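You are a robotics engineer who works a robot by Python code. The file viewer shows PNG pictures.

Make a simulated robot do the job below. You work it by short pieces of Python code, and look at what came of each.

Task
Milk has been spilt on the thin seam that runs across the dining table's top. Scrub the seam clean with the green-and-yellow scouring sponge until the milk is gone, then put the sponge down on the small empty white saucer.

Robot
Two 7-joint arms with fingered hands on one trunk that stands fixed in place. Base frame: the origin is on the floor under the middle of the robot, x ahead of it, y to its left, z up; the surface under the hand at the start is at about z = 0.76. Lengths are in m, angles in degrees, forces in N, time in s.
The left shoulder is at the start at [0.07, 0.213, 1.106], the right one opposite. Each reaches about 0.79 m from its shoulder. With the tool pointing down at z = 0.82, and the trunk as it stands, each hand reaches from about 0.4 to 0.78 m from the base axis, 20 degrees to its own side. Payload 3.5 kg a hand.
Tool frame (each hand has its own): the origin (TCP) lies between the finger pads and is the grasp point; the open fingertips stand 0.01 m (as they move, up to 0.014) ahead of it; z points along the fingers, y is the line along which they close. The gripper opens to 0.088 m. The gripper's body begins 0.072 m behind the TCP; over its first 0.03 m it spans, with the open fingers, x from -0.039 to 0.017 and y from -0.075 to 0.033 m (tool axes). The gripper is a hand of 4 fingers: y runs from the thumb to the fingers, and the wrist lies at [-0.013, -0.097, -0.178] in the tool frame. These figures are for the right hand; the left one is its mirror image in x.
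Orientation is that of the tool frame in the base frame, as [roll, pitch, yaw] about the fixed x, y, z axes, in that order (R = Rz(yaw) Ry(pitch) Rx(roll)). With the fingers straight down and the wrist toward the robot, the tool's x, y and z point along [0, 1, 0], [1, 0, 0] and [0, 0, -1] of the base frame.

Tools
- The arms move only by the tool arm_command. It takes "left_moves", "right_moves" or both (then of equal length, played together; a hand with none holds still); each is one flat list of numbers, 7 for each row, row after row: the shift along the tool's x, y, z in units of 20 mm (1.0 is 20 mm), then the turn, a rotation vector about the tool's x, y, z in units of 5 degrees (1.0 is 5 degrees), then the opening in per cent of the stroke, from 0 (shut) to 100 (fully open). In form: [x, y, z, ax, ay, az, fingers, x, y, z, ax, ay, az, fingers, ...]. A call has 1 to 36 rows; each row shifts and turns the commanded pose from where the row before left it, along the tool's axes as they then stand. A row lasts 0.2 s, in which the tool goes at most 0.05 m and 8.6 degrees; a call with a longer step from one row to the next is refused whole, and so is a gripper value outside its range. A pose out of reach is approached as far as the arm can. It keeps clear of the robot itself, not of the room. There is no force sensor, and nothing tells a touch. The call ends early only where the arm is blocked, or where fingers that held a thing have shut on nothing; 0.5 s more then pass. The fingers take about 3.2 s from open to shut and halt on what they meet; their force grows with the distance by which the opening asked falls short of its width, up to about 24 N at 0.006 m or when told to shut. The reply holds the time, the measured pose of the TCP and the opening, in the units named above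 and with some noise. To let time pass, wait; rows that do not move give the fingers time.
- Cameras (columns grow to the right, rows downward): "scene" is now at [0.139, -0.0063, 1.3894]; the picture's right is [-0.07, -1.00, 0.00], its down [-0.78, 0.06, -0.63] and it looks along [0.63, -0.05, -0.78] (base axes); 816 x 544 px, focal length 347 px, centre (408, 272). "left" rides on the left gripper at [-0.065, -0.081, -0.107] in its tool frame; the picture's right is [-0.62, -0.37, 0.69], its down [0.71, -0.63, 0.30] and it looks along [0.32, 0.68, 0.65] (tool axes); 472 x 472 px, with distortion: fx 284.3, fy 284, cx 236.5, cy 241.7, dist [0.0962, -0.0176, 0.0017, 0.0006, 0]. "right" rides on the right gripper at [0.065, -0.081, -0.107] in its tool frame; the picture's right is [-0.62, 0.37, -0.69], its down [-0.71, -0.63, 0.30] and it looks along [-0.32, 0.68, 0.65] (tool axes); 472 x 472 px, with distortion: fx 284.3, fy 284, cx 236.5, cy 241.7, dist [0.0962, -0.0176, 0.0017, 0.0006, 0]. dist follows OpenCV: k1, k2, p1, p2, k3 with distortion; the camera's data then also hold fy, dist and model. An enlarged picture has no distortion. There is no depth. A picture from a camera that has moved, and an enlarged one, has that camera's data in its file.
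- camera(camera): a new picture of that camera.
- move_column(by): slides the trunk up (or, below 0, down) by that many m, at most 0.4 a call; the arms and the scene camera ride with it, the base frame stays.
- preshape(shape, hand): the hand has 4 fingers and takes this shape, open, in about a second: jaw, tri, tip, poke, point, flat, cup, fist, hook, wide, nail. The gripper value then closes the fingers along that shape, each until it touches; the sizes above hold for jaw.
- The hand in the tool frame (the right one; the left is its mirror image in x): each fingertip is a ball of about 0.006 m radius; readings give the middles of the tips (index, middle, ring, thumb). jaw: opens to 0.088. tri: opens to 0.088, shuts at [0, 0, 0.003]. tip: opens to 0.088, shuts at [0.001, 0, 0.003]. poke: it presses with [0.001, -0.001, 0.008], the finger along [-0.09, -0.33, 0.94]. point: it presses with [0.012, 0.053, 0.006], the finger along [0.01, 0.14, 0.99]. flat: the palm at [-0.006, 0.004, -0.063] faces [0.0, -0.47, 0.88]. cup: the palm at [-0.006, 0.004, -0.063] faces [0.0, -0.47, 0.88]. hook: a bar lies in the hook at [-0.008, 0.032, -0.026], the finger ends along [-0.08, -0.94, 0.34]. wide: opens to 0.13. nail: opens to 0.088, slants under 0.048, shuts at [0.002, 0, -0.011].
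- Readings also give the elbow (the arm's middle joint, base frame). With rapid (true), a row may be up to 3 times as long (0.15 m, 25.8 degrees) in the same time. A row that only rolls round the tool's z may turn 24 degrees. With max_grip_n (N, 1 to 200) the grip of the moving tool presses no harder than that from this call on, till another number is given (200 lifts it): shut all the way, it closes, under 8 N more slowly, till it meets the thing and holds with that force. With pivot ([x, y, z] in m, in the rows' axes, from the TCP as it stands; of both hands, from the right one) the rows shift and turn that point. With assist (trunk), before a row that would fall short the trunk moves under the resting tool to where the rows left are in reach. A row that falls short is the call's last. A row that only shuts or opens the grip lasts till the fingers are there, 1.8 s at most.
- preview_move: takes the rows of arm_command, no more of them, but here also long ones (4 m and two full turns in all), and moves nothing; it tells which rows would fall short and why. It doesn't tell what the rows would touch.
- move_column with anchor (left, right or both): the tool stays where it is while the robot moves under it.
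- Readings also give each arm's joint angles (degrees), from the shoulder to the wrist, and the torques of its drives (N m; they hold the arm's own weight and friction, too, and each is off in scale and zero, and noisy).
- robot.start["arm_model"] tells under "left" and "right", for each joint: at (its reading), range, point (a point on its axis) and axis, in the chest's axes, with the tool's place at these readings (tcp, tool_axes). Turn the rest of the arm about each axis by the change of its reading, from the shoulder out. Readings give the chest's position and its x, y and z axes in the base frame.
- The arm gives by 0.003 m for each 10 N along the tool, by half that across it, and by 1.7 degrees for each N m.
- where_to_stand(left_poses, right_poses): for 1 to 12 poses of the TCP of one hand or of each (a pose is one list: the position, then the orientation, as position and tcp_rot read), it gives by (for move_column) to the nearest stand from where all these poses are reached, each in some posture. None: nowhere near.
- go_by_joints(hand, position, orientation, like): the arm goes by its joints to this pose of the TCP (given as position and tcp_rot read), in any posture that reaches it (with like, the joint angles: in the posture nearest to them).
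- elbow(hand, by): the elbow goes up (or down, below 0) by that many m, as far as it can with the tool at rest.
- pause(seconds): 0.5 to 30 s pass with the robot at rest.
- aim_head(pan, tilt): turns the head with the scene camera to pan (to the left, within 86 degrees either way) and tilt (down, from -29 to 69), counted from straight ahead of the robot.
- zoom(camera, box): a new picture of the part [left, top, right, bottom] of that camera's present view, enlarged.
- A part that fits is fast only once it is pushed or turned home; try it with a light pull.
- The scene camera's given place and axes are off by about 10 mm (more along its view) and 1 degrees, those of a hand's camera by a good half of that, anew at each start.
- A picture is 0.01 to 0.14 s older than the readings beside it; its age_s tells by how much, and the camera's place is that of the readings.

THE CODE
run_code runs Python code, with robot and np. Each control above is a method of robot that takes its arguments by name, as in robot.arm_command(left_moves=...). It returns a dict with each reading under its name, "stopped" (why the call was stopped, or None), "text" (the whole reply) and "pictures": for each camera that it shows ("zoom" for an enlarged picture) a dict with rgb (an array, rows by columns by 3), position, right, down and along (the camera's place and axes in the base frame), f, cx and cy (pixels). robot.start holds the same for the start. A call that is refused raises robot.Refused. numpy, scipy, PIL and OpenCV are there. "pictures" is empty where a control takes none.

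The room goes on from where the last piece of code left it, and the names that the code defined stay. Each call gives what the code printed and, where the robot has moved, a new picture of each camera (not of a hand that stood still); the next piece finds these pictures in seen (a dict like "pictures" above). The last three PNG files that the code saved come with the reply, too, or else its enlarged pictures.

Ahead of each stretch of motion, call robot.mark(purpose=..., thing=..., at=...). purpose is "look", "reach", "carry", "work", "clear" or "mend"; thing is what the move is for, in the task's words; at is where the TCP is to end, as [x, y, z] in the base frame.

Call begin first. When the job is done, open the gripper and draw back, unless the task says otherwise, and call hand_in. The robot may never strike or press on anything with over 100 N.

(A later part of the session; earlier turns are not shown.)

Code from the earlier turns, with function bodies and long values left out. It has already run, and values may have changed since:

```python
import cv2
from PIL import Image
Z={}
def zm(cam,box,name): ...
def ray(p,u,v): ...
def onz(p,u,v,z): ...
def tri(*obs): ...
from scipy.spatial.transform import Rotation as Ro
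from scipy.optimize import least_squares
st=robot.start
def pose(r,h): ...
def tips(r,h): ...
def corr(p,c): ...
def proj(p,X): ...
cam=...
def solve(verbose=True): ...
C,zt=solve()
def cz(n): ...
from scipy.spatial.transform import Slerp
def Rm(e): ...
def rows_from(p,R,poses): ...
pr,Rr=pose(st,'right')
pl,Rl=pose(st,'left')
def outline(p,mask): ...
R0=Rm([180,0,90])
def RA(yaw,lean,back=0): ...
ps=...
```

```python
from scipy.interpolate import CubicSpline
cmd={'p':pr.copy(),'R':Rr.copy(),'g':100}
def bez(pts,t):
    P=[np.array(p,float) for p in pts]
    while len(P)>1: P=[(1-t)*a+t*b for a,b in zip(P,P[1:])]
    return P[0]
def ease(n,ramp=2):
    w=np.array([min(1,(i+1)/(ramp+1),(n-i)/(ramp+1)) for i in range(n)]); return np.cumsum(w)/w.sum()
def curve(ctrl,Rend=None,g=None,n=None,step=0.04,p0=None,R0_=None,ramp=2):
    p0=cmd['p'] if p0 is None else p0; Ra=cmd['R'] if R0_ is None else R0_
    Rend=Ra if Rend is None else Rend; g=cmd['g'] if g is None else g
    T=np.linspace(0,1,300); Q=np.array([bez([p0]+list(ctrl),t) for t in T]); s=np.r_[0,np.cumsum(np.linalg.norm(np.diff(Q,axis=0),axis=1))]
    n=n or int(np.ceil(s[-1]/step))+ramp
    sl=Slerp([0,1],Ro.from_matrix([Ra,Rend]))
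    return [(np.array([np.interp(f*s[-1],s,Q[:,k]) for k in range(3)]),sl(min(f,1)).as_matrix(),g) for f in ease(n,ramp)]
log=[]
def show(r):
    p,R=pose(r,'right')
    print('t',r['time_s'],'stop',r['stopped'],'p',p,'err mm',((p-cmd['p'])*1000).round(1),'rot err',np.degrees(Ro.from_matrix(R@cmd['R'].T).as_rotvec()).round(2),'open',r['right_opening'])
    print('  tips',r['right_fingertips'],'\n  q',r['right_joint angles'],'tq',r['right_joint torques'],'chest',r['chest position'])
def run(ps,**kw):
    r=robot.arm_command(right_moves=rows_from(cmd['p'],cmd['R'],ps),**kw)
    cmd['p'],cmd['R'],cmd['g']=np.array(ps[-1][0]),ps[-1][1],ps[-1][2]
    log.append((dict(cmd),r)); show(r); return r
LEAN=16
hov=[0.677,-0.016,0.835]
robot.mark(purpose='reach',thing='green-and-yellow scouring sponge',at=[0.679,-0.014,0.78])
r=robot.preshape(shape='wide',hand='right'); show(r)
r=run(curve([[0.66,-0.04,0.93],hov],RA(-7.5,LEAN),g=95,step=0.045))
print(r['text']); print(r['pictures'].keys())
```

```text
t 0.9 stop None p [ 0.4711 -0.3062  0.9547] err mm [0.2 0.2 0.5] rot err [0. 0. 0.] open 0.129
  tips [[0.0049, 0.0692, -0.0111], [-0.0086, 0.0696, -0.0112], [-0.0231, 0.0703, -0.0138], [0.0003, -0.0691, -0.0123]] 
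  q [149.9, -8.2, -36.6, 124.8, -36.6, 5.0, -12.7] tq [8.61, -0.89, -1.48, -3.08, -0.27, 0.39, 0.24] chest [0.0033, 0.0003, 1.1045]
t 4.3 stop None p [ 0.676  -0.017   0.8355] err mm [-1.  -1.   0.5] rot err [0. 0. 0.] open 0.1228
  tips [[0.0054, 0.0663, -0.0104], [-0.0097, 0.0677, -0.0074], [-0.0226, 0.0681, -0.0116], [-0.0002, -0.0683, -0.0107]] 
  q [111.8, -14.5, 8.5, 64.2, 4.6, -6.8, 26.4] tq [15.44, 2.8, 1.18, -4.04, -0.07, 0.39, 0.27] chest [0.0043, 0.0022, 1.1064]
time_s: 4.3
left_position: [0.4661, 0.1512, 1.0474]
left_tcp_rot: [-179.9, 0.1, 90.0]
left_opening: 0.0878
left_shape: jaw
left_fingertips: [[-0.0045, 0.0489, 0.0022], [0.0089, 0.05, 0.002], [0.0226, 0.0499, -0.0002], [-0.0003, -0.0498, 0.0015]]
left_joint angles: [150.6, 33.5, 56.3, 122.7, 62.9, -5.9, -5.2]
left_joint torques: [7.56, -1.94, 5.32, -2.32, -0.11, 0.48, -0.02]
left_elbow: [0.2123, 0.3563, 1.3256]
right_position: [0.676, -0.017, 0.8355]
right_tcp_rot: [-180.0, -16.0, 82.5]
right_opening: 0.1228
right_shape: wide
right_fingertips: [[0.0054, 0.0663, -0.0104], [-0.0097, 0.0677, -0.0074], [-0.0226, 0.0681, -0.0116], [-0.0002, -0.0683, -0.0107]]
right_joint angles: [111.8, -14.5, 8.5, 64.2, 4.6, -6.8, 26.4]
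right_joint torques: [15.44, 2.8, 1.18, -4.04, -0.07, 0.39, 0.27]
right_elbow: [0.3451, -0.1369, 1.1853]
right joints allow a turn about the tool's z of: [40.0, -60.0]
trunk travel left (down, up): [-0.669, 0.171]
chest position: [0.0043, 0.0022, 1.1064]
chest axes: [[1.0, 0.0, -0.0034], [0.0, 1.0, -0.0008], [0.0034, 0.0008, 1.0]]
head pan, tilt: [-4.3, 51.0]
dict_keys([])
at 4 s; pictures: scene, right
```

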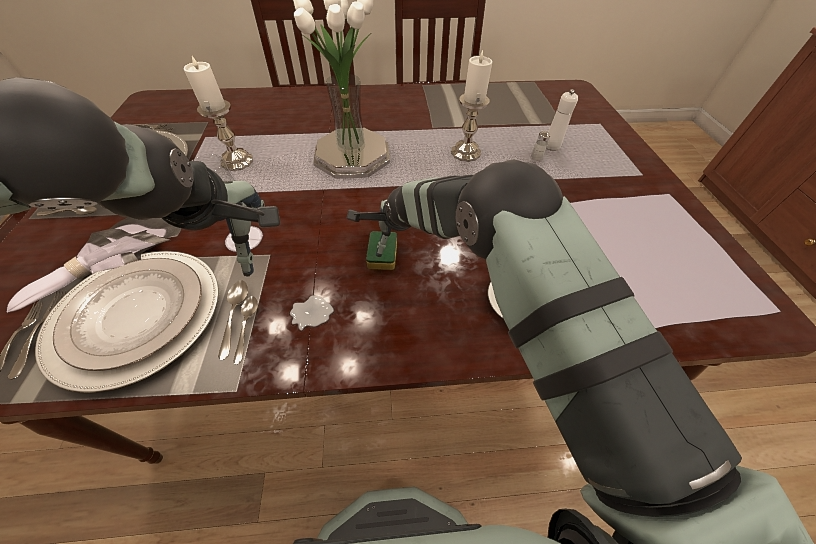

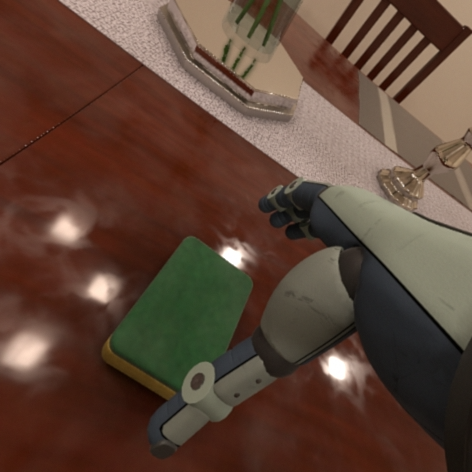

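```python
r1=r; Z['r1']=seen['right']; cam['r1']=2
zm('right',[80,220,280,420],'z_sp1'); cam['z_sp1']=2
zm('left',[310,40,472,220],'z_spl1'); cam['z_spl1']=1
def box_pts(x,z0,z1,rc=0.008):
    cx,cy,yaw,Lx,Ly=x[:5]; out=[]
    for sx,sy,a0 in [(1,1,0),(-1,1,90),(-1,-1,180),(1,-1,270)]:
        for a in np.radians(np.linspace(a0,a0+90,8)):
            out.append([sx*(Lx/2-rc)+rc*np.cos(a),sy*(Ly/2-rc)+rc*np.sin(a)])
    out=np.array(out)@Rm([0,0,yaw])[:2,:2].T+[cx,cy]
    return np.c_[out,np.full(len(out),z0)],np.c_[out,np.full(len(out),z1)]
def overlay(n,loops,pts=(),name=None):
    im=Z[n]['rgb'].copy()
    for lp in loops: cv2.polylines(im,[np.array([proj(cz(n),q) for q in lp]).round().astype(np.int32)],True,(0,255,255),1)
    for q in pts: cv2.circle(im,tuple(int(v) for v in proj(cz(n),q).round()),3,(255,0,255),-1)
    Image.fromarray(im).save((name or n+'_o')+'.png')
for n in ['z_sp1','z_spl1']: overlay(n,box_pts([0.679,-0.019,-7.5,0.093,0.065],zt,zt+0.03),tips(r1,'right'))
```

```text
z_sp1 (472, 472, 3) {'position': array([0.5992, 0.0272, 0.9561]), 'right': array([ 0.2634, -0.8273,  0.4961]), 'down': array([-0.7028, -0.5168, -0.4889]), 'along': array([ 0.6608, -0.2199, -0.7175]), 'f': 684.6, 'cx': 367.5, 'cy': 54.9, 'age_s': 0.096}
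z_spl1 (472, 472, 3) {'position': array([0.3827, 0.0874, 1.1548]), 'right': array([-0.3692, -0.6206, -0.6917]), 'down': array([-0.6307,  0.714 , -0.3039]), 'along': array([ 0.6826,  0.3241, -0.655 ]), 'f': 776.5, 'cx': -160.8, 'cy': 529.0, 'age_s': 0.098}
at 4 s; pictures: z_spl1.png, z_sp1_o.png, z_spl1_o.png
```

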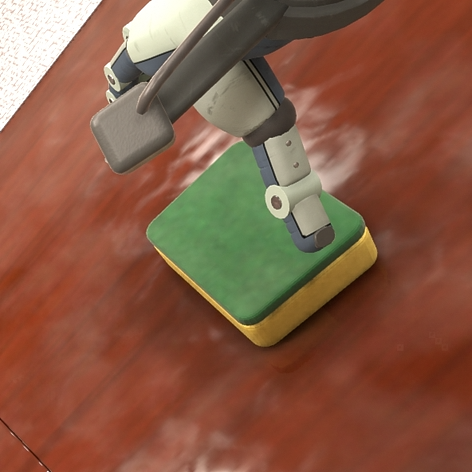

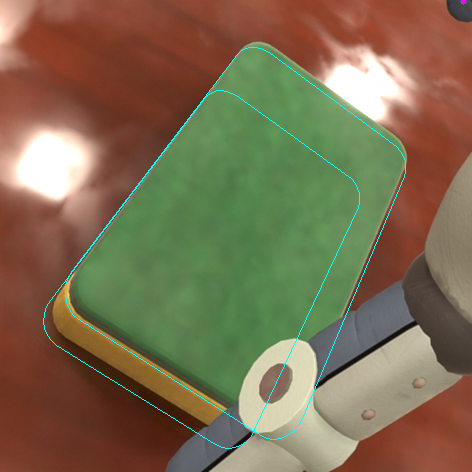

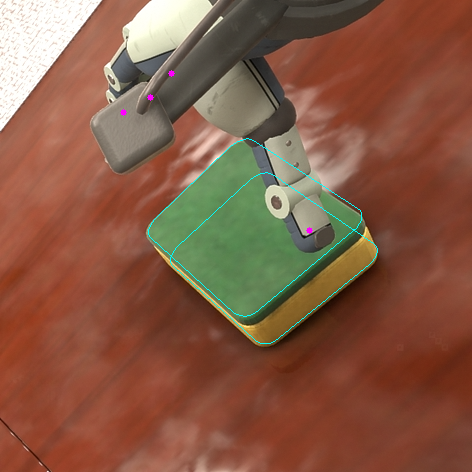

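```python
spc=np.array([0.680,-0.0187,0.7605]); 
gp=spc+Rm([0,0,-7.5])@[0.0005,0.0065,0]; gp[2]=0.7775
robot.mark(purpose='reach',thing='green-and-yellow scouring sponge',at=[float(v) for v in gp])
ps=curve([[gp[0],gp[1],0.81],gp],n=5,ramp=1)
ps=[(p,R,g) for (p,R,_),g in zip(ps,[92,89,86,86,86])]
ps.append((gp,ps[-1][1],0))
r=run(ps); rg=r
print(tips(r,'right'))
zm('left',[310,40,472,220],'z_spl2'); cam['z_spl2']=1
zm('right',[90,160,330,400],'z_sp2'); cam['z_sp2']=2
for n in ['z_sp2','z_spl2']: overlay(n,box_pts([0.679,-0.019,-7.5,0.093,0.065],zt,zt+0.03),tips(r,'right'))
```

```text
t 11.2 stop None p [ 0.6803 -0.0121  0.779 ] err mm [-1.   0.2  1.5] rot err [0.01 0.1  0.03] open 0.046
  tips [[0.0046, 0.0142, 0.0044], [-0.0106, 0.0066, 0.0054], [-0.0242, 0.0046, 0.002], [0.002, -0.0587, -0.002]] 
  q [101.0, -15.4, 6.8, 54.7, 5.3, -5.8, 25.4] tq [14.37, 0.99, 1.23, -3.71, -0.17, 0.2, 0.25] chest [0.0043, 0.0022, 1.1064]
[[ 0.6951 -0.0084  0.776 ]
 [ 0.6857 -0.0216  0.7709]
 [ 0.6819 -0.0352  0.7704]
 [ 0.6223 -0.0031  0.7816]]
z_spl2 (472, 472, 3) {'position': array([0.3827, 0.0873, 1.1548]), 'right': array([-0.3692, -0.6205, -0.6918]), 'down': array([-0.6306,  0.7141, -0.3038]), 'along': array([ 0.6826,  0.3242, -0.655 ]), 'f': 776.5, 'cx': -160.8, 'cy': 529.0, 'age_s': 0.091}
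z_sp2 (472, 472, 3) {'position': array([0.6043, 0.0321, 0.8985]), 'right': array([ 0.2627, -0.8286,  0.4944]), 'down': array([-0.7041, -0.515 , -0.4889]), 'along': array([ 0.6597, -0.2196, -0.7188]), 'f': 570.1, 'cx': 286.7, 'cy': 163.1, 'age_s': 0.09}
at 11 s; pictures: scene, right, z_sp2.png, z_sp2_o.png, z_spl2_o.png
```

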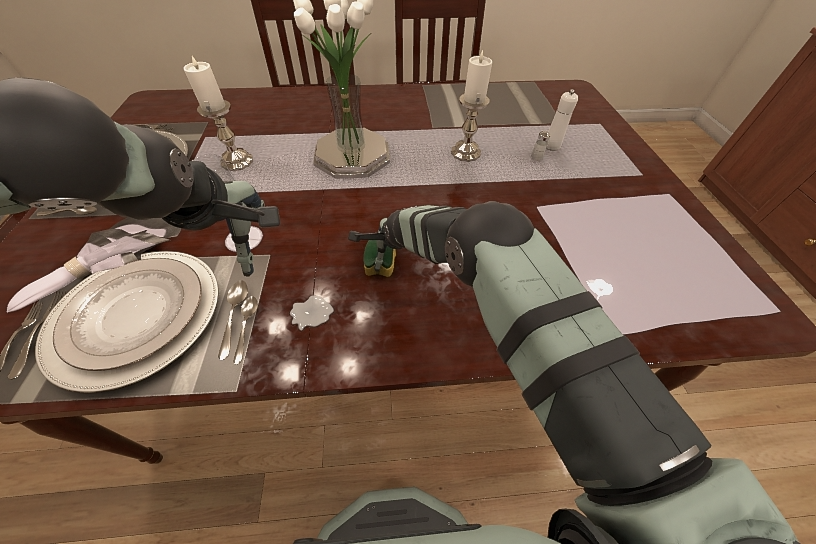

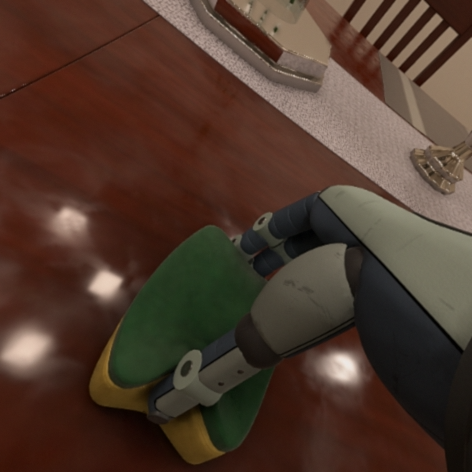

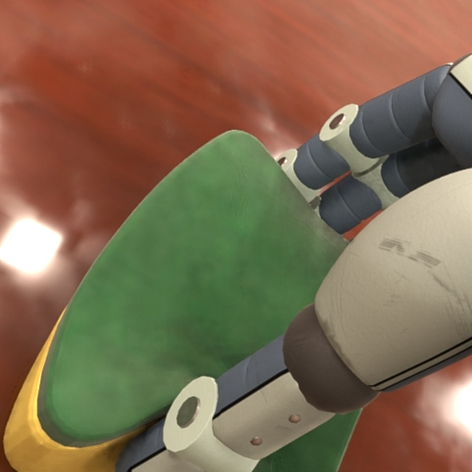

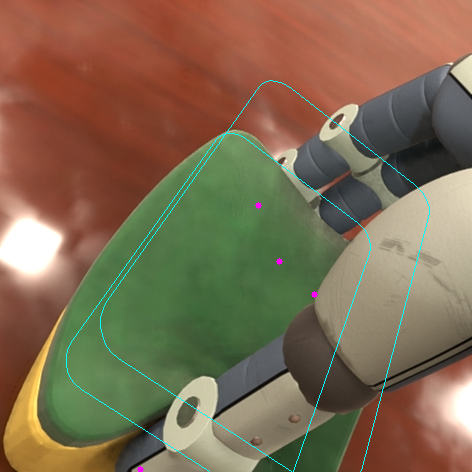

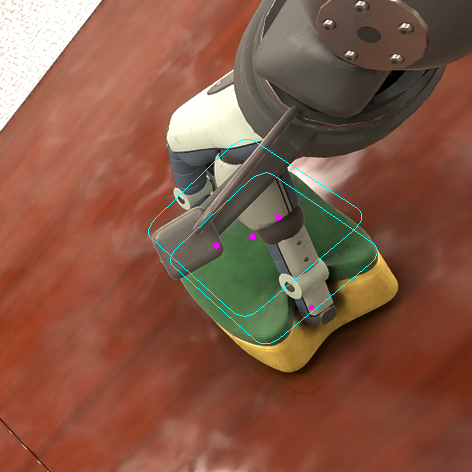

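```python
robot.mark(purpose='mend',thing='green-and-yellow scouring sponge',at=[float(v) for v in gp])
r=run([(gp,cmd['R'],56)]); rg=r
print(tips(r,'right'))
zm('left',[310,40,472,220],'z_spl2')
zm('right',[70,180,330,440],'z_sp2')
for n in ['z_sp2','z_spl2']: overlay(n,box_pts([0.679,-0.019,-7.5,0.093,0.065],zt,zt+0.03),tips(r,'right'))
```

```text
t 12.5 stop None p [ 0.68   -0.0119  0.7789] err mm [-1.3  0.4  1.4] rot err [0.01 0.1  0.03] open 0.0771
  tips [[0.0054, 0.0516, 0.0005], [-0.0092, 0.0469, 0.0023], [-0.022, 0.0488, -0.0006], [-0.0002, -0.0368, 0.0031]] 
  q [101.0, -15.4, 6.8, 54.7, 5.3, -5.8, 25.4] tq [15.36, 1.23, 0.93, -3.76, -0.04, 0.45, 0.2] chest [0.0041, 0.0023, 1.1064]
[[ 0.7319 -0.0133  0.7798]
 [ 0.7254 -0.0261  0.7741]
 [ 0.7256 -0.0394  0.7733]
 [ 0.6436 -0.0065  0.7759]]
z_spl2 (472, 472, 3) {'position': array([0.3826, 0.0875, 1.1549]), 'right': array([-0.3691, -0.6207, -0.6918]), 'down': array([-0.6306,  0.714 , -0.3041]), 'along': array([ 0.6828,  0.324 , -0.6549]), 'f': 776.5, 'cx': -160.8, 'cy': 529.0, 'age_s': 0.082}
z_sp2 (472, 472, 3) {'position': array([0.6041, 0.0322, 0.898 ]), 'right': array([ 0.2622, -0.8285,  0.4948]), 'down': array([-0.7039, -0.515 , -0.4892]), 'along': array([ 0.6601, -0.22  , -0.7183]), 'f': 529.0, 'cx': 300.3, 'cy': 116.2, 'age_s': 0.093}
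at 14 s; pictures: scene, right, z_sp2.png, z_sp2_o.png, z_spl2_o.png
```

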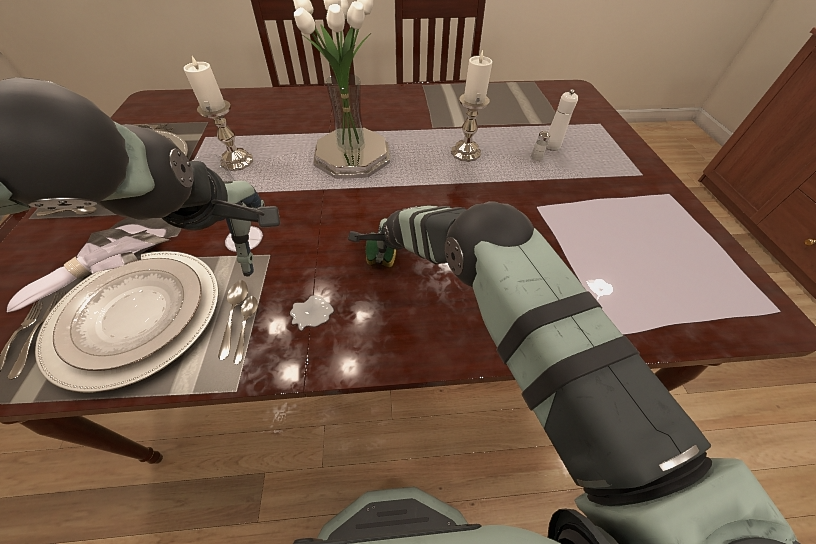

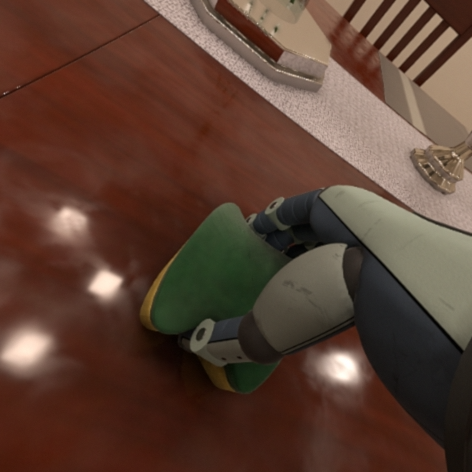

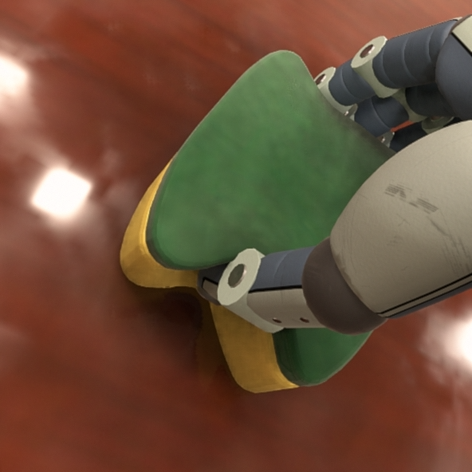

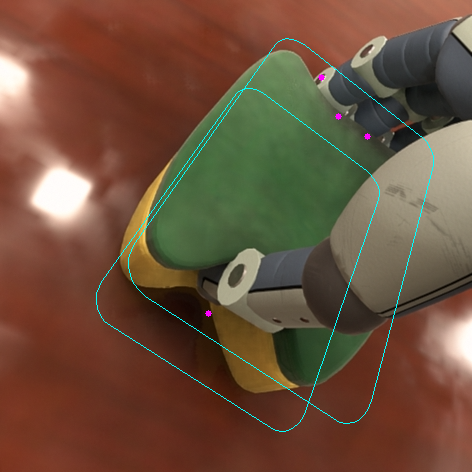

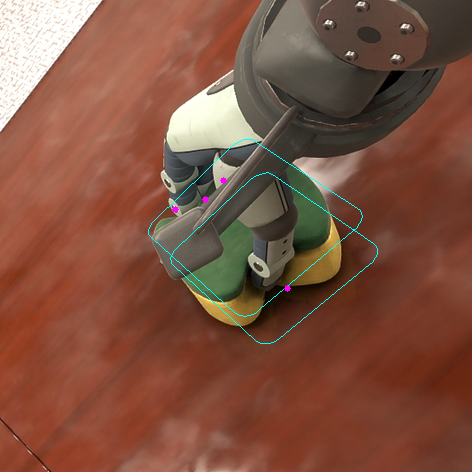

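```python
r=robot.camera(camera='left'); print(r['text']); print(r.keys())
Image.fromarray(r['pictures']['left']['rgb']).save('l.png')
zm('left',[340,80,450,190],'z_spl2')
zm('scene',[335,215,435,285],'z_sp3'); cam['z_sp3']=0
```

```text
taken
dict_keys(['stopped', 'text', 'taken', 'pictures'])
z_spl2 (472, 472, 3) {'position': array([0.3827, 0.0874, 1.1548]), 'right': array([-0.3692, -0.6206, -0.6918]), 'down': array([-0.6306,  0.7141, -0.3039]), 'along': array([ 0.6826,  0.3241, -0.655 ]), 'f': 1256.9, 'cx': -435.1, 'cy': 691.3, 'age_s': 0.098}
z_sp3 (544, 816, 3) {'position': array([ 0.1402, -0.0053,  1.3894]), 'right': array([-0.075 , -0.9972,  0.0011]), 'down': array([-0.7774,  0.0578, -0.6263]), 'along': array([ 0.6245, -0.0479, -0.7795]), 'f': 2696.3, 'cx': 586.7, 'cy': 443.0, 'age_s': 0.076}
at 14 s; pictures: l.png, z_spl2.png, z_sp3.png
```

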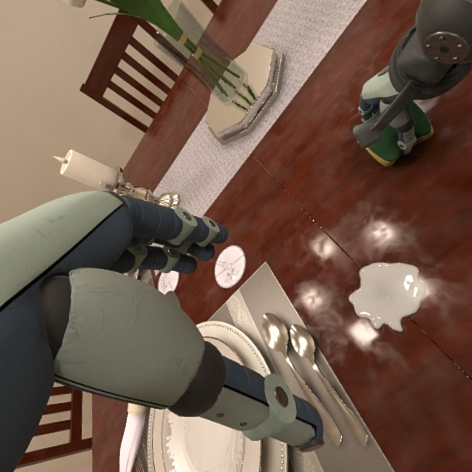

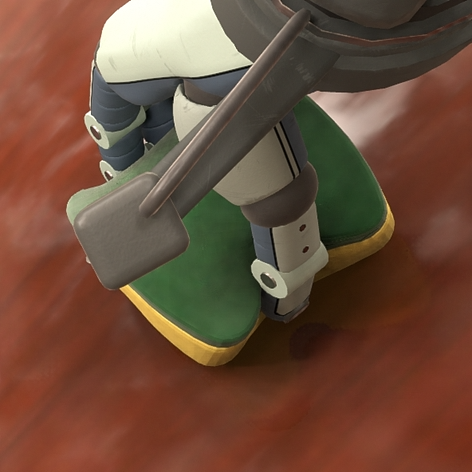

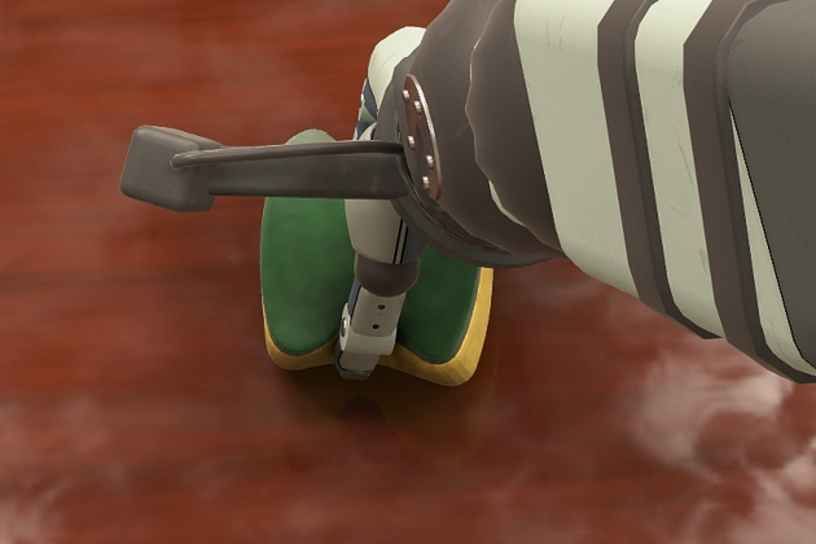

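```python
r=robot.pause(seconds=0.5); show(r); print(tips(r,'right'))
zm('left',[340,80,450,190],'z_spl2')
zm('right',[70,180,330,440],'z_sp2')
for n in ['z_sp2','z_spl2']: overlay(n,box_pts([0.679,-0.019,-7.5,0.093,0.065],zt,zt+0.03),tips(r,'right'))
```

```text
t 15.0 stop None p [ 0.6803 -0.0119  0.7786] err mm [-1.   0.4  1.1] rot err [0. 0. 0.] open 0.0535
  tips [[0.0042, 0.0385, 0.0035], [-0.0095, 0.0288, 0.0033], [-0.0232, 0.0354, 0.0007], [-0.0003, -0.0309, 0.0021]] 
  q [101.0, -15.4, 6.8, 54.7, 5.4, -5.7, 25.4] tq [15.48, 1.61, 1.16, -4.31, -0.08, 0.33, 0.33] chest [0.0044, 0.0023, 1.1064]
[[ 0.7191 -0.012   0.7764]
 [ 0.7078 -0.0238  0.7728]
 [ 0.7125 -0.0384  0.7715]
 [ 0.6497 -0.0076  0.7765]]
z_spl2 (472, 472, 3) {'position': array([0.3827, 0.0874, 1.1548]), 'right': array([-0.3693, -0.6206, -0.6918]), 'down': array([-0.6306,  0.7141, -0.3038]), 'along': array([ 0.6826,  0.3241, -0.6551]), 'f': 1256.9, 'cx': -435.1, 'cy': 691.3, 'age_s': 0.075}
z_sp2 (472, 472, 3) {'position': array([0.6042, 0.0329, 0.899 ]), 'right': array([ 0.2619, -0.8283,  0.4953]), 'down': array([-0.703 , -0.5153, -0.4902]), 'along': array([ 0.6612, -0.2198, -0.7172]), 'f': 529.0, 'cx': 300.3, 'cy': 116.2, 'age_s': 0.073}
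at 15 s; pictures: scene, z_sp2.png, z_sp2_o.png, z_spl2_o.png
```

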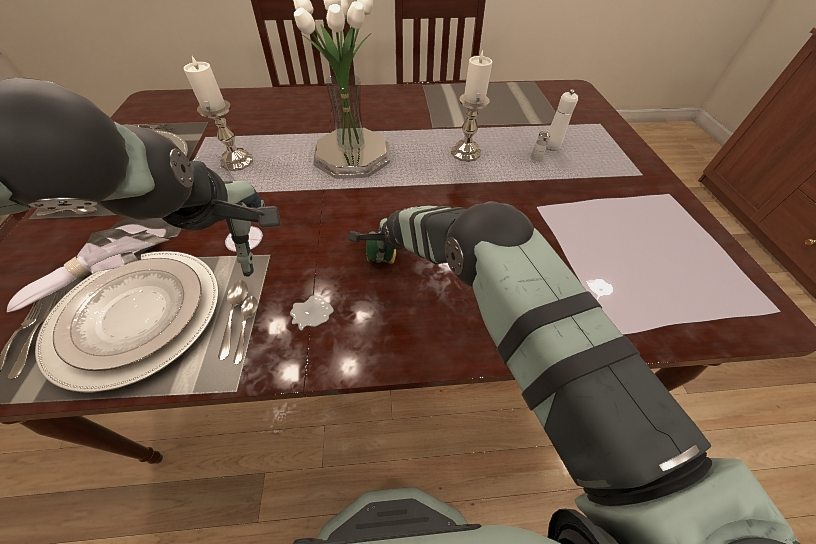

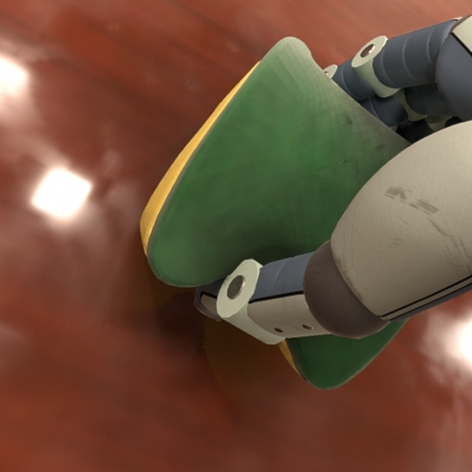

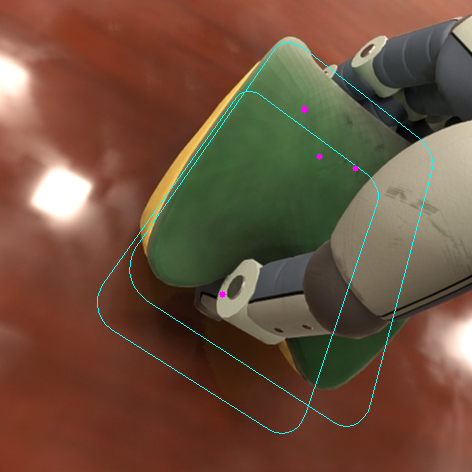

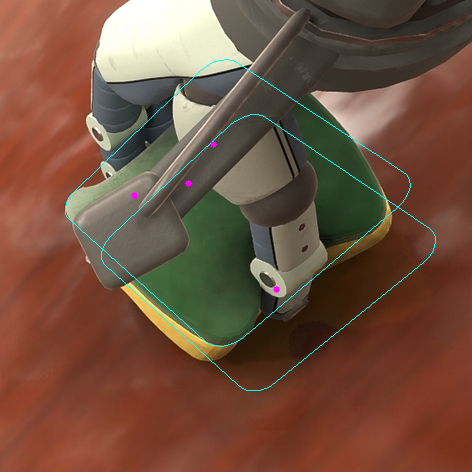

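```python
robot.mark(purpose='mend',thing='green-and-yellow scouring sponge',at=[float(v) for v in gp])
r=run([(gp,cmd['R'],86)],max_grip_n=7)
print(tips(r,'right'))
zm('left',[340,80,450,190],'z_spl2')
zm('right',[70,180,330,440],'z_sp2')
for n in ['z_sp2','z_spl2']: overlay(n,box_pts([0.679,-0.019,-7.5,0.093,0.065],zt,zt+0.03),tips(r,'right'))
```

```text
t 16.2 stop None p [ 0.6803 -0.0119  0.7786] err mm [-1.   0.4  1.1] rot err [0. 0. 0.] open 0.1135
  tips [[0.0052, 0.0611, -0.0048], [-0.01, 0.062, -0.004], [-0.0236, 0.0617, -0.0066], [-0.0013, -0.0631, -0.0059]] 
  q [101.0, -15.4, 6.8, 54.7, 5.4, -5.7, 25.4] tq [15.4, 1.25, 1.27, -4.12, -0.09, 0.36, 0.24] chest [0.0044, 0.0022, 1.1064]
[[ 0.7414 -0.0162  0.7846]
 [ 0.7404 -0.0306  0.7797]
 [ 0.7383 -0.0442  0.7784]
 [ 0.6174 -0.0065  0.7839]]
z_spl2 (472, 472, 3) {'position': array([0.3827, 0.0874, 1.1548]), 'right': array([-0.3692, -0.6206, -0.6918]), 'down': array([-0.6306,  0.7141, -0.3039]), 'along': array([ 0.6826,  0.3241, -0.655 ]), 'f': 1256.9, 'cx': -435.1, 'cy': 691.3, 'age_s': 0.075}
z_sp2 (472, 472, 3) {'position': array([0.6042, 0.0329, 0.899 ]), 'right': array([ 0.2618, -0.8283,  0.4953]), 'down': array([-0.703 , -0.5153, -0.4902]), 'along': array([ 0.6613, -0.2199, -0.7172]), 'f': 529.0, 'cx': 300.3, 'cy': 116.2, 'age_s': 0.074}
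at 16 s; pictures: scene, right, z_sp2.png, z_sp2_o.png, z_spl2_o.png
```

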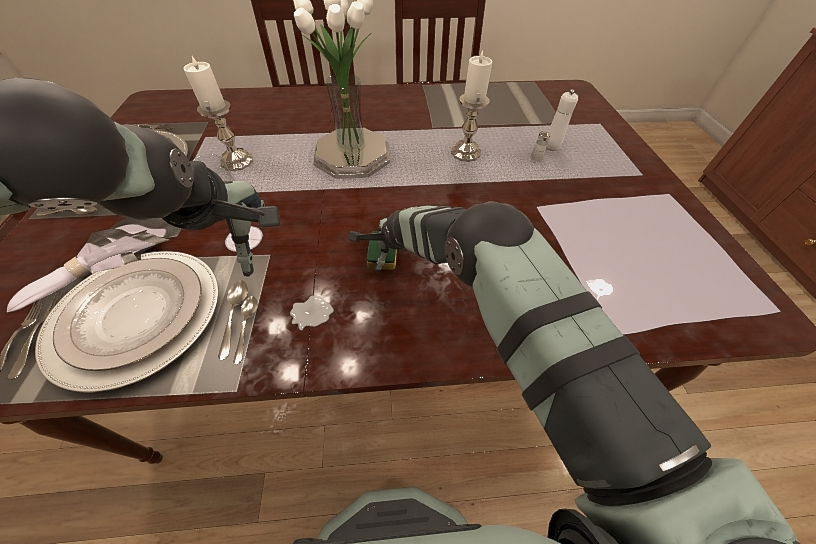

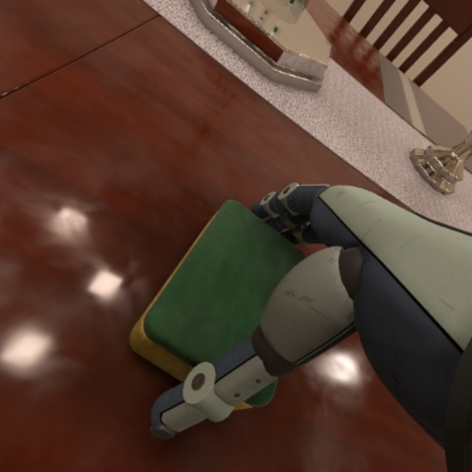

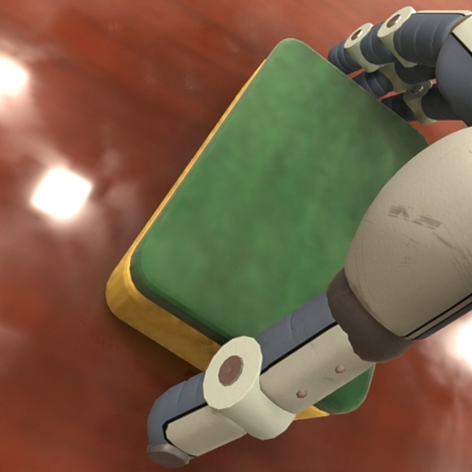

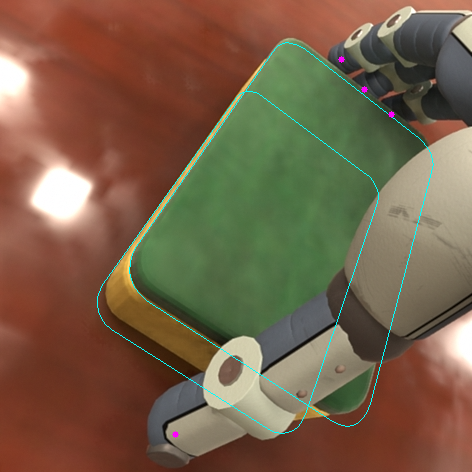

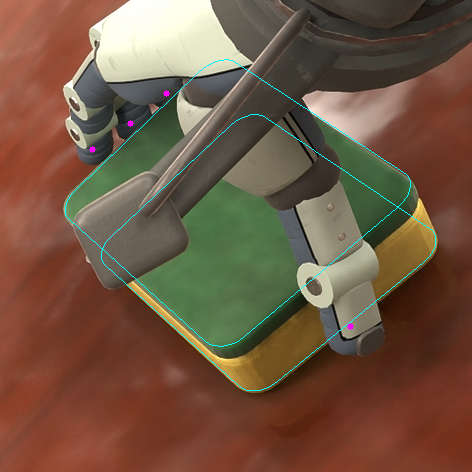

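```python
robot.mark(purpose='reach',thing='green-and-yellow scouring sponge',at=[float(v) for v in gp])
r=run([(gp,cmd['R'],0)],max_grip_n=8); rg=r
print(tips(r,'right'))
zm('left',[340,80,450,190],'z_spl2')
zm('right',[70,180,330,440],'z_sp2')
for n in ['z_sp2','z_spl2']: overlay(n,box_pts([0.679,-0.019,-7.5,0.093,0.065],zt,zt+0.03),tips(r,'right'))
```

```text
t 21.5 stop None p [ 0.6801 -0.0119  0.7791] err mm [-1.2  0.4  1.6] rot err [0.01 0.1  0.03] open 0.0591
  tips [[0.0044, 0.0191, 0.0028], [-0.0089, 0.0188, 0.0031], [-0.0238, 0.0167, 0.0009], [0.0017, -0.0534, 0.0]] 
  q [101.0, -15.4, 6.8, 54.7, 5.3, -5.9, 25.4] tq [14.64, 1.61, 1.04, -3.61, -0.13, 0.18, 0.25] chest [0.0041, 0.0022, 1.1064]
[[ 0.6997 -0.0094  0.7776]
 [ 0.6977 -0.022   0.7736]
 [ 0.6937 -0.0365  0.7716]
 [ 0.6274 -0.0033  0.7797]]
z_spl2 (472, 472, 3) {'position': array([0.3823, 0.0874, 1.155 ]), 'right': array([-0.369 , -0.6206, -0.6919]), 'down': array([-0.6305,  0.7141, -0.3041]), 'along': array([ 0.6829,  0.3241, -0.6548]), 'f': 1256.9, 'cx': -435.1, 'cy': 691.3, 'age_s': 0.075}
z_sp2 (472, 472, 3) {'position': array([0.6048, 0.0319, 0.8995]), 'right': array([ 0.2634, -0.8288,  0.4937]), 'down': array([-0.7031, -0.5153, -0.49  ]), 'along': array([ 0.6605, -0.2181, -0.7184]), 'f': 529.0, 'cx': 300.3, 'cy': 116.2, 'age_s': 0.074}
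at 22 s; pictures: scene, right, z_sp2.png, z_sp2_o.png, z_spl2_o.png
```

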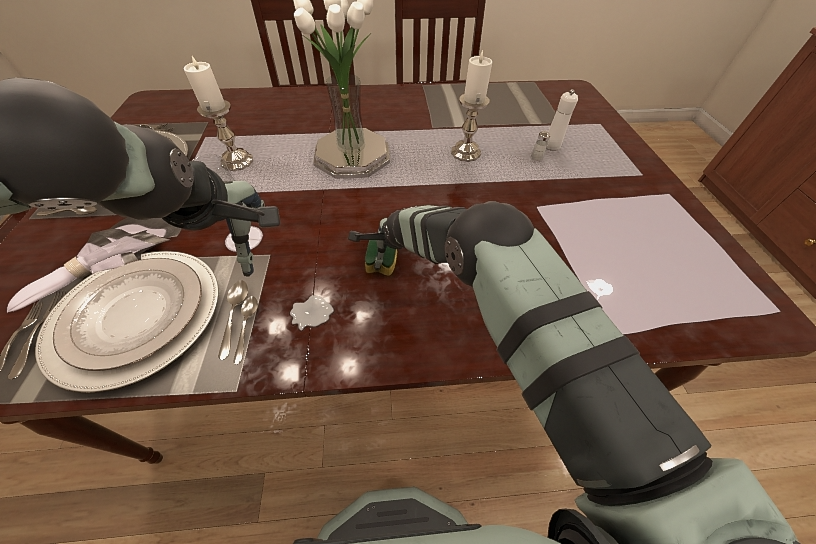

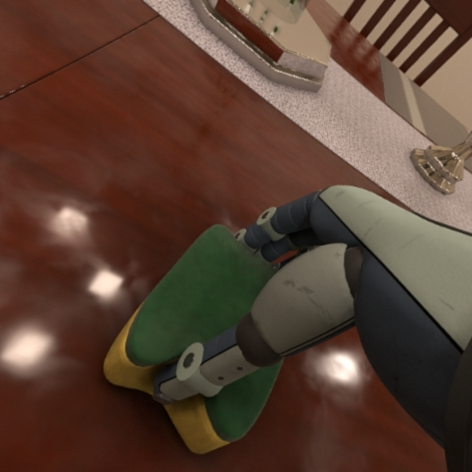

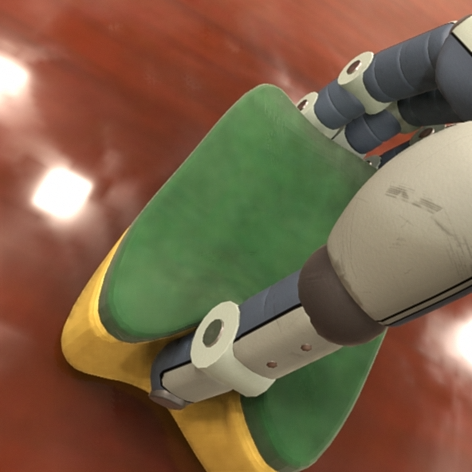

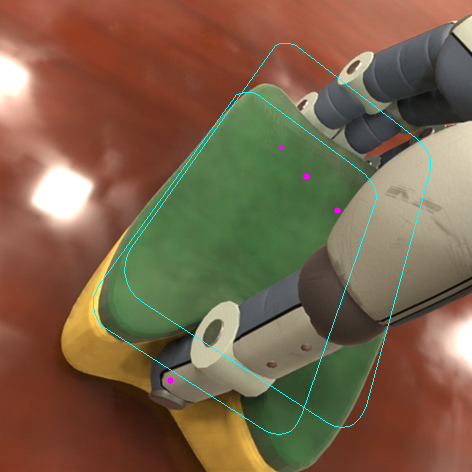

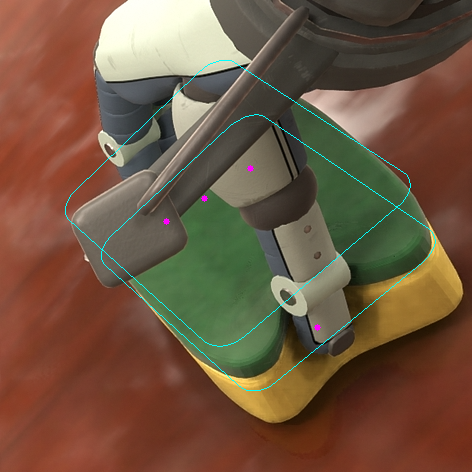

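```python
Rw=RA(0,LEAN); off=np.array([0.018,0.0065,0]); zc=0.7775
wc=np.array([0.53,0.139,0])+off
tgt=[wc[0],wc[1],zc+0.022]
ps=curve([[gp[0],gp[1],0.835],[wc[0]+0.02,wc[1]-0.02,0.835],tgt],Rw,step=0.032)
print(robot.preview_move(right_moves=rows_from(cmd['p'],cmd['R'],ps))['text'])
robot.mark(purpose='carry',thing='green-and-yellow scouring sponge',at=[float(wc[0]),float(wc[1]),zc])
r=run(ps); rh=r
print(tips(r,'right'))
zm('right',[70,180,330,440],'z_sp2')
zm('left',[290,180,472,400],'z_spl2')
zm('scene',[240,240,390,360],'z_sp3')
```

```text
every row is in reach
right fingertips at the last pose, as now bent (base frame): [[0.567, 0.152, 0.799], [0.567, 0.138, 0.796], [0.565, 0.124, 0.794], [0.496, 0.149, 0.8]]
t 24.1 stop stopped in row 10 (right hand): the held thing left the tool; the commanded pose is now the measured one p [0.5475 0.1481 0.802 ] err mm [-0.5  2.6  2.5] rot err [-0.1  0.  -0.3] open 0.0343
  tips [[0.0051, 0.0061, 0.0036], [-0.0107, 0.0067, 0.0041], [-0.0227, 0.0087, 0.0008], [-0.0006, -0.0398, 0.0023]] 
  q [103.2, -16.9, 50.1, 71.8, 39.9, 13.8, 9.8] tq [12.77, 2.48, 4.28, -1.89, -0.39, 0.06, 0.3] chest [0.0039, 0.0024, 1.1053]
[[0.5536 0.154  0.7999]
 [0.5542 0.1389 0.7951]
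 [0.5561 0.1264 0.795 ]
 [0.5077 0.1484 0.7996]]
z_sp2 (472, 472, 3) {'position': array([0.4658, 0.1812, 0.9206]), 'right': array([ 0.3639, -0.7878,  0.4969]), 'down': array([-0.6342, -0.6003, -0.4873]), 'along': array([ 0.6823, -0.1377, -0.718 ]), 'f': 529.0, 'cx': 300.3, 'cy': 116.2, 'age_s': 0.091}
z_spl2 (472, 472, 3) {'position': array([0.3827, 0.0876, 1.1548]), 'right': array([-0.3692, -0.6207, -0.6917]), 'down': array([-0.6307,  0.714 , -0.304 ]), 'along': array([ 0.6826,  0.324 , -0.6551]), 'f': 624.5, 'cx': -37.1, 'cy': 134.7, 'age_s': 0.089}
z_sp3 (544, 816, 3) {'position': array([ 0.1398, -0.0047,  1.3888]), 'right': array([-0.075 , -0.9972,  0.0015]), 'down': array([-0.7772,  0.0575, -0.6266]), 'along': array([ 0.6248, -0.0482, -0.7793]), 'f': 1572.9, 'cx': 829.6, 'cy': 145.1, 'age_s': 0.1}
at 25 s; pictures: scene, right, z_sp2.png, z_spl2.png, z_sp3.png
```

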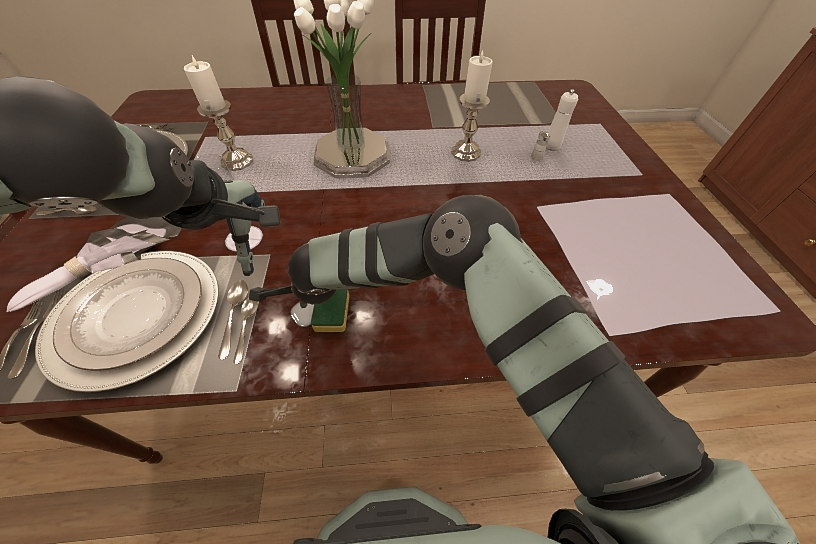

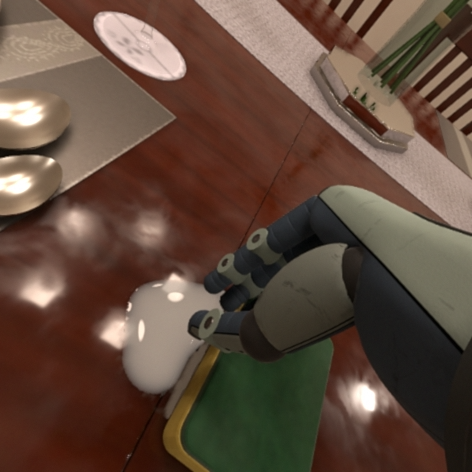

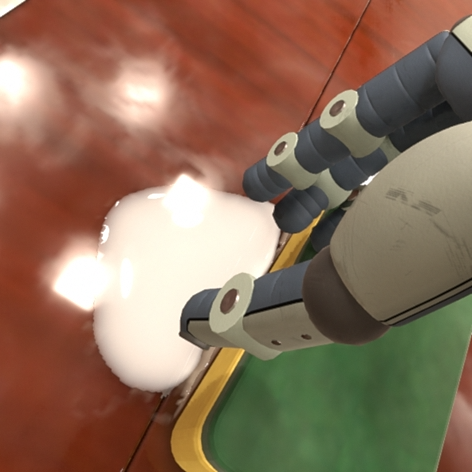

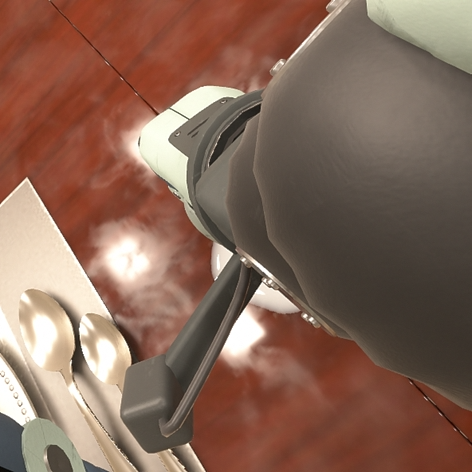

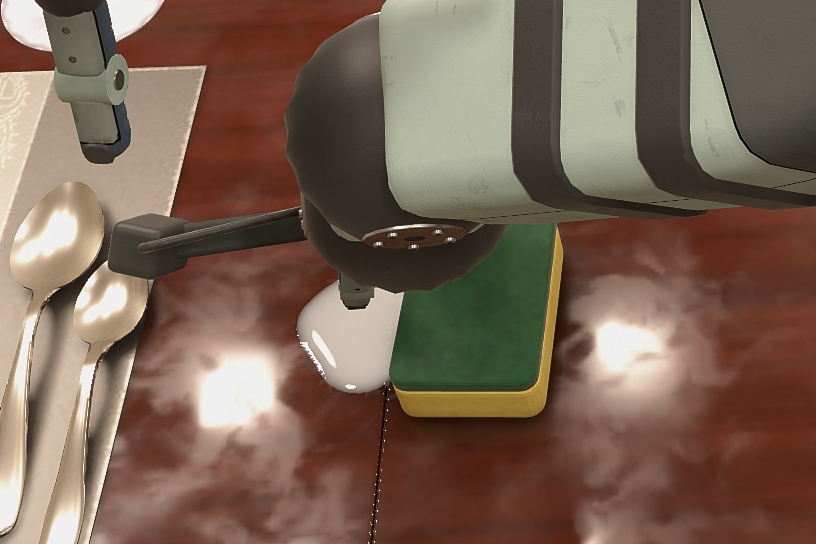

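```python
cmd['p'],cmd['R']=pose(rh,'right'); cmd['g']=0
print(rh['text'])
Z['r3']=seen['right'];cam['r3']=2
for uv in [(388,382),(539,385),(556,215),(404,292)]: print(onz(cz('z_sp3'),*uv,0.79))
for uv in [(402,417),(543,417)]: print(onz(cz('z_sp3'),*uv,0.7605))
for uv in [(181,448),(334,338),(314,470),(215,365)]: print(onz(cz('r3'),*uv,0.79))
# pad slants from joint discs (disc face about 9 mm to the camera side of the finger's middle)
def in_tool(picname,r,u,v,xplane):
    p,R=pose(r,'right'); o,d=ray(cz(picname),u,v); o=R.T@(o-p); d=R.T@d; return o+d*(xplane-o[0])/d[0]
for nm,uv,tip in [('thumb',(230,370),(-0.0631,-0.0059)),('thumb',(213,332),(-0.0534,0)),('thumb',(230,300),(-0.036,0.0023)),('thumb',(236,287),(-0.0309,0.0021))]:
    j=in_tool('z_sp2',rh,*uv,0.012); print(nm,tip,j,np.degrees(np.arctan2(tip[0]-j[1],tip[1]-j[2])))
for nm,uv,tip in [('index',(355,35),(0.0611,-0.0048)),('index',(322,78),(0.045,0.002)),('index',(303,103),(0.0191,0.0028)),('index',(280,148),(0.0061,0.0036))]:
    j=in_tool('z_sp2',rh,*uv,0.0135); print(nm,tip,j,np.degrees(np.arctan2(tip[0]-j[1],tip[1]-j[2])))
zm('right',[130,290,350,472],'z_sp4');cam['z_sp4']=2
```

```text
time_s: 24.1
left_position: [0.4662, 0.1512, 1.0473]
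left_tcp_rot: [-179.9, 0.0, 90.0]
left_opening: 0.0878
left_shape: jaw
left_fingertips: [[-0.0045, 0.0489, 0.0022], [0.0089, 0.05, 0.002], [0.0226, 0.0499, -0.0002], [-0.0003, -0.0498, 0.0015]]
left_joint angles: [150.6, 33.4, 56.4, 122.5, 62.9, -6.1, -5.2]
left_joint torques: [7.95, -1.76, 5.51, -2.33, -0.09, 0.48, -0.04]
left_elbow: [0.2088, 0.3541, 1.3231]
right_position: [0.5475, 0.1481, 0.802]
right_tcp_rot: [-180.0, -15.9, 89.7]
right_opening: 0.0343
right_shape: wide
right_fingertips: [[0.0051, 0.0061, 0.0036], [-0.0107, 0.0067, 0.0041], [-0.0227, 0.0087, 0.0008], [-0.0006, -0.0398, 0.0023]]
right_joint angles: [103.2, -16.9, 50.1, 71.8, 39.9, 13.8, 9.8]
right_joint torques: [12.77, 2.48, 4.28, -1.89, -0.39, 0.06, 0.3]
right_elbow: [0.342, -0.1065, 1.1506]
right joints allow a turn about the tool's z of: [10.0, -110.0]
trunk travel left (down, up): [-0.668, 0.172]
chest position: [0.0039, 0.0024, 1.1053]
chest axes: [[1.0, 0.0, -0.0033], [0.0, 1.0, -0.0012], [0.0033, 0.0012, 1.0]]
head pan, tilt: [-4.3, 51.0]
stopped in row 10 (right hand): the held thing left the tool; the commanded pose is now the measured one
[0.481  0.1315 0.79  ]
[0.4746 0.0662 0.79  ]
[0.5653 0.0609 0.79  ]
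[0.5273 0.1284 0.79  ]
[0.4799 0.1311 0.7605]
[0.4751 0.0682 0.7605]
[0.481  0.1287 0.79  ]
[0.572  0.0611 0.79  ]
[0.5009 0.064  0.79  ]
[0.5144 0.129  0.79  ]
thumb (-0.0631, -0.0059) [ 0.012  -0.0593 -0.0366] -7.155361643004344
thumb (-0.0534, 0) [ 0.012  -0.0524 -0.0266] -2.192529042464893
thumb (-0.036, 0.0023) [ 0.012  -0.0459 -0.0268] 18.812586500491452
thumb (-0.0309, 0.0021) [ 0.012  -0.0431 -0.0266] 23.008776814179935
index (0.0611, -0.0048) [ 0.0135  0.0456 -0.0241] 38.750697073296955
index (0.045, 0.002) [ 0.0135  0.0265 -0.0189] 41.572505743178205
index (0.0191, 0.0028) [ 0.0135  0.0163 -0.0162] 8.253843677932105
index (0.0061, 0.0036) [ 0.0135 -0.0024 -0.0173] 22.15328636373874
z_sp4 (472, 472, 3) {'position': array([0.4657, 0.1813, 0.9207]), 'right': array([ 0.364 , -0.7879,  0.4966]), 'down': array([-0.6343, -0.6002, -0.4873]), 'along': array([ 0.6821, -0.1376, -0.7182]), 'f': 620.3, 'cx': 228.7, 'cy': -33.6, 'age_s': 0.087}
at 25 s; pictures: z_sp4.png
```

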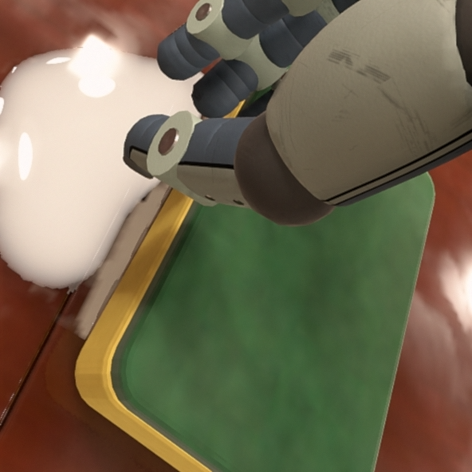

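```python
for n in ['z_sp4','z_sp3']: overlay(n,box_pts([0.5245,0.0955,-3.5,0.093,0.065],zt,zt+0.03),tips(rh,'right'))
for lean in (0,-6):
  for yaw in (15,30,45,60,75,86):
    Rg=RA(86.5,lean);Rw=RA(yaw,lean)
    ps=curve([[0.545,0.145,0.835],[0.519,0.098,0.825]],Rg,g=68,n=12,ramp=1)
    ps+=[([0.519,0.098,0.776],Rg,68)]
    ps+=[(q,Rw,68) for q in ([0.52,0.15,0.776],[0.56,0.15,0.776],[0.58,0.15,0.776],[0.60,0.15,0.776],[0.62,0.15,0.776],[0.54,0.15,0.776],[0.45,0.15,0.776],[0.46,0.18,0.776],[0.53,0.18,0.776],[0.57,0.18,0.776])]
    print(lean,yaw,robot.preview_move(right_moves=rows_from(cmd['p'],cmd['R'],ps))['text'].split('\n')[0][:170])
```

```text
0 15 right hand would fall short: row 18 (row 18: the arm would meet the robot's body; short by 0.014 m and 0.0 degrees; another posture of the arm reaches the last pose; with
0 30 every row is in reach
0 45 every row is in reach
0 60 right hand would fall short: row 18 (row 18: joint 2 at its end (1 is at the shoulder); short by 0.009 m and 0.0 degrees; another posture of the arm reaches the last pose
0 75 right hand would fall short: row 17, 18, 23 (row 17: joint 2 at its end (1 is at the shoulder); short by 0.008 m and 0.0 degrees; the last pose is in reach with the trunk
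0 86 right hand would fall short: row 16, 17, 18, 19, 23 (row 16: joint 2 at its end (1 is at the shoulder); short by 0.007 m and 0.0 degrees; the last pose is in reach with t
-6 15 right hand would fall short: row 18, 23 (row 18: the arm would meet the robot's body; short by 0.018 m and 0.0 degrees; no clear posture reaches the last pose from here; 
-6 30 right hand would fall short: row 18 (row 18: joint 2 at its end (1 is at the shoulder); short by 0.015 m and 0.0 degrees; another posture of the arm reaches the last pose
-6 45 right hand would fall short: row 18 (row 18: joint 2 at its end (1 is at the shoulder); short by 0.004 m and 0.0 degrees; another posture of the arm reaches the last pose
-6 60 every row is in reach
-6 75 right hand would fall short: row 18 (row 18: joint 2 at its end (1 is at the shoulder); short by 0.014 m and 0.0 degrees; another posture of the arm reaches the last pose
-6 86 right hand would fall short: row 17, 18 (row 17: joint 2 at its end (1 is at the shoulder); short by 0.009 m and 0.0 degrees; the last pose is in reach with the trunk mov
at 25 s; pictures: scene, z_sp4_o.png, z_sp3_o.png
```

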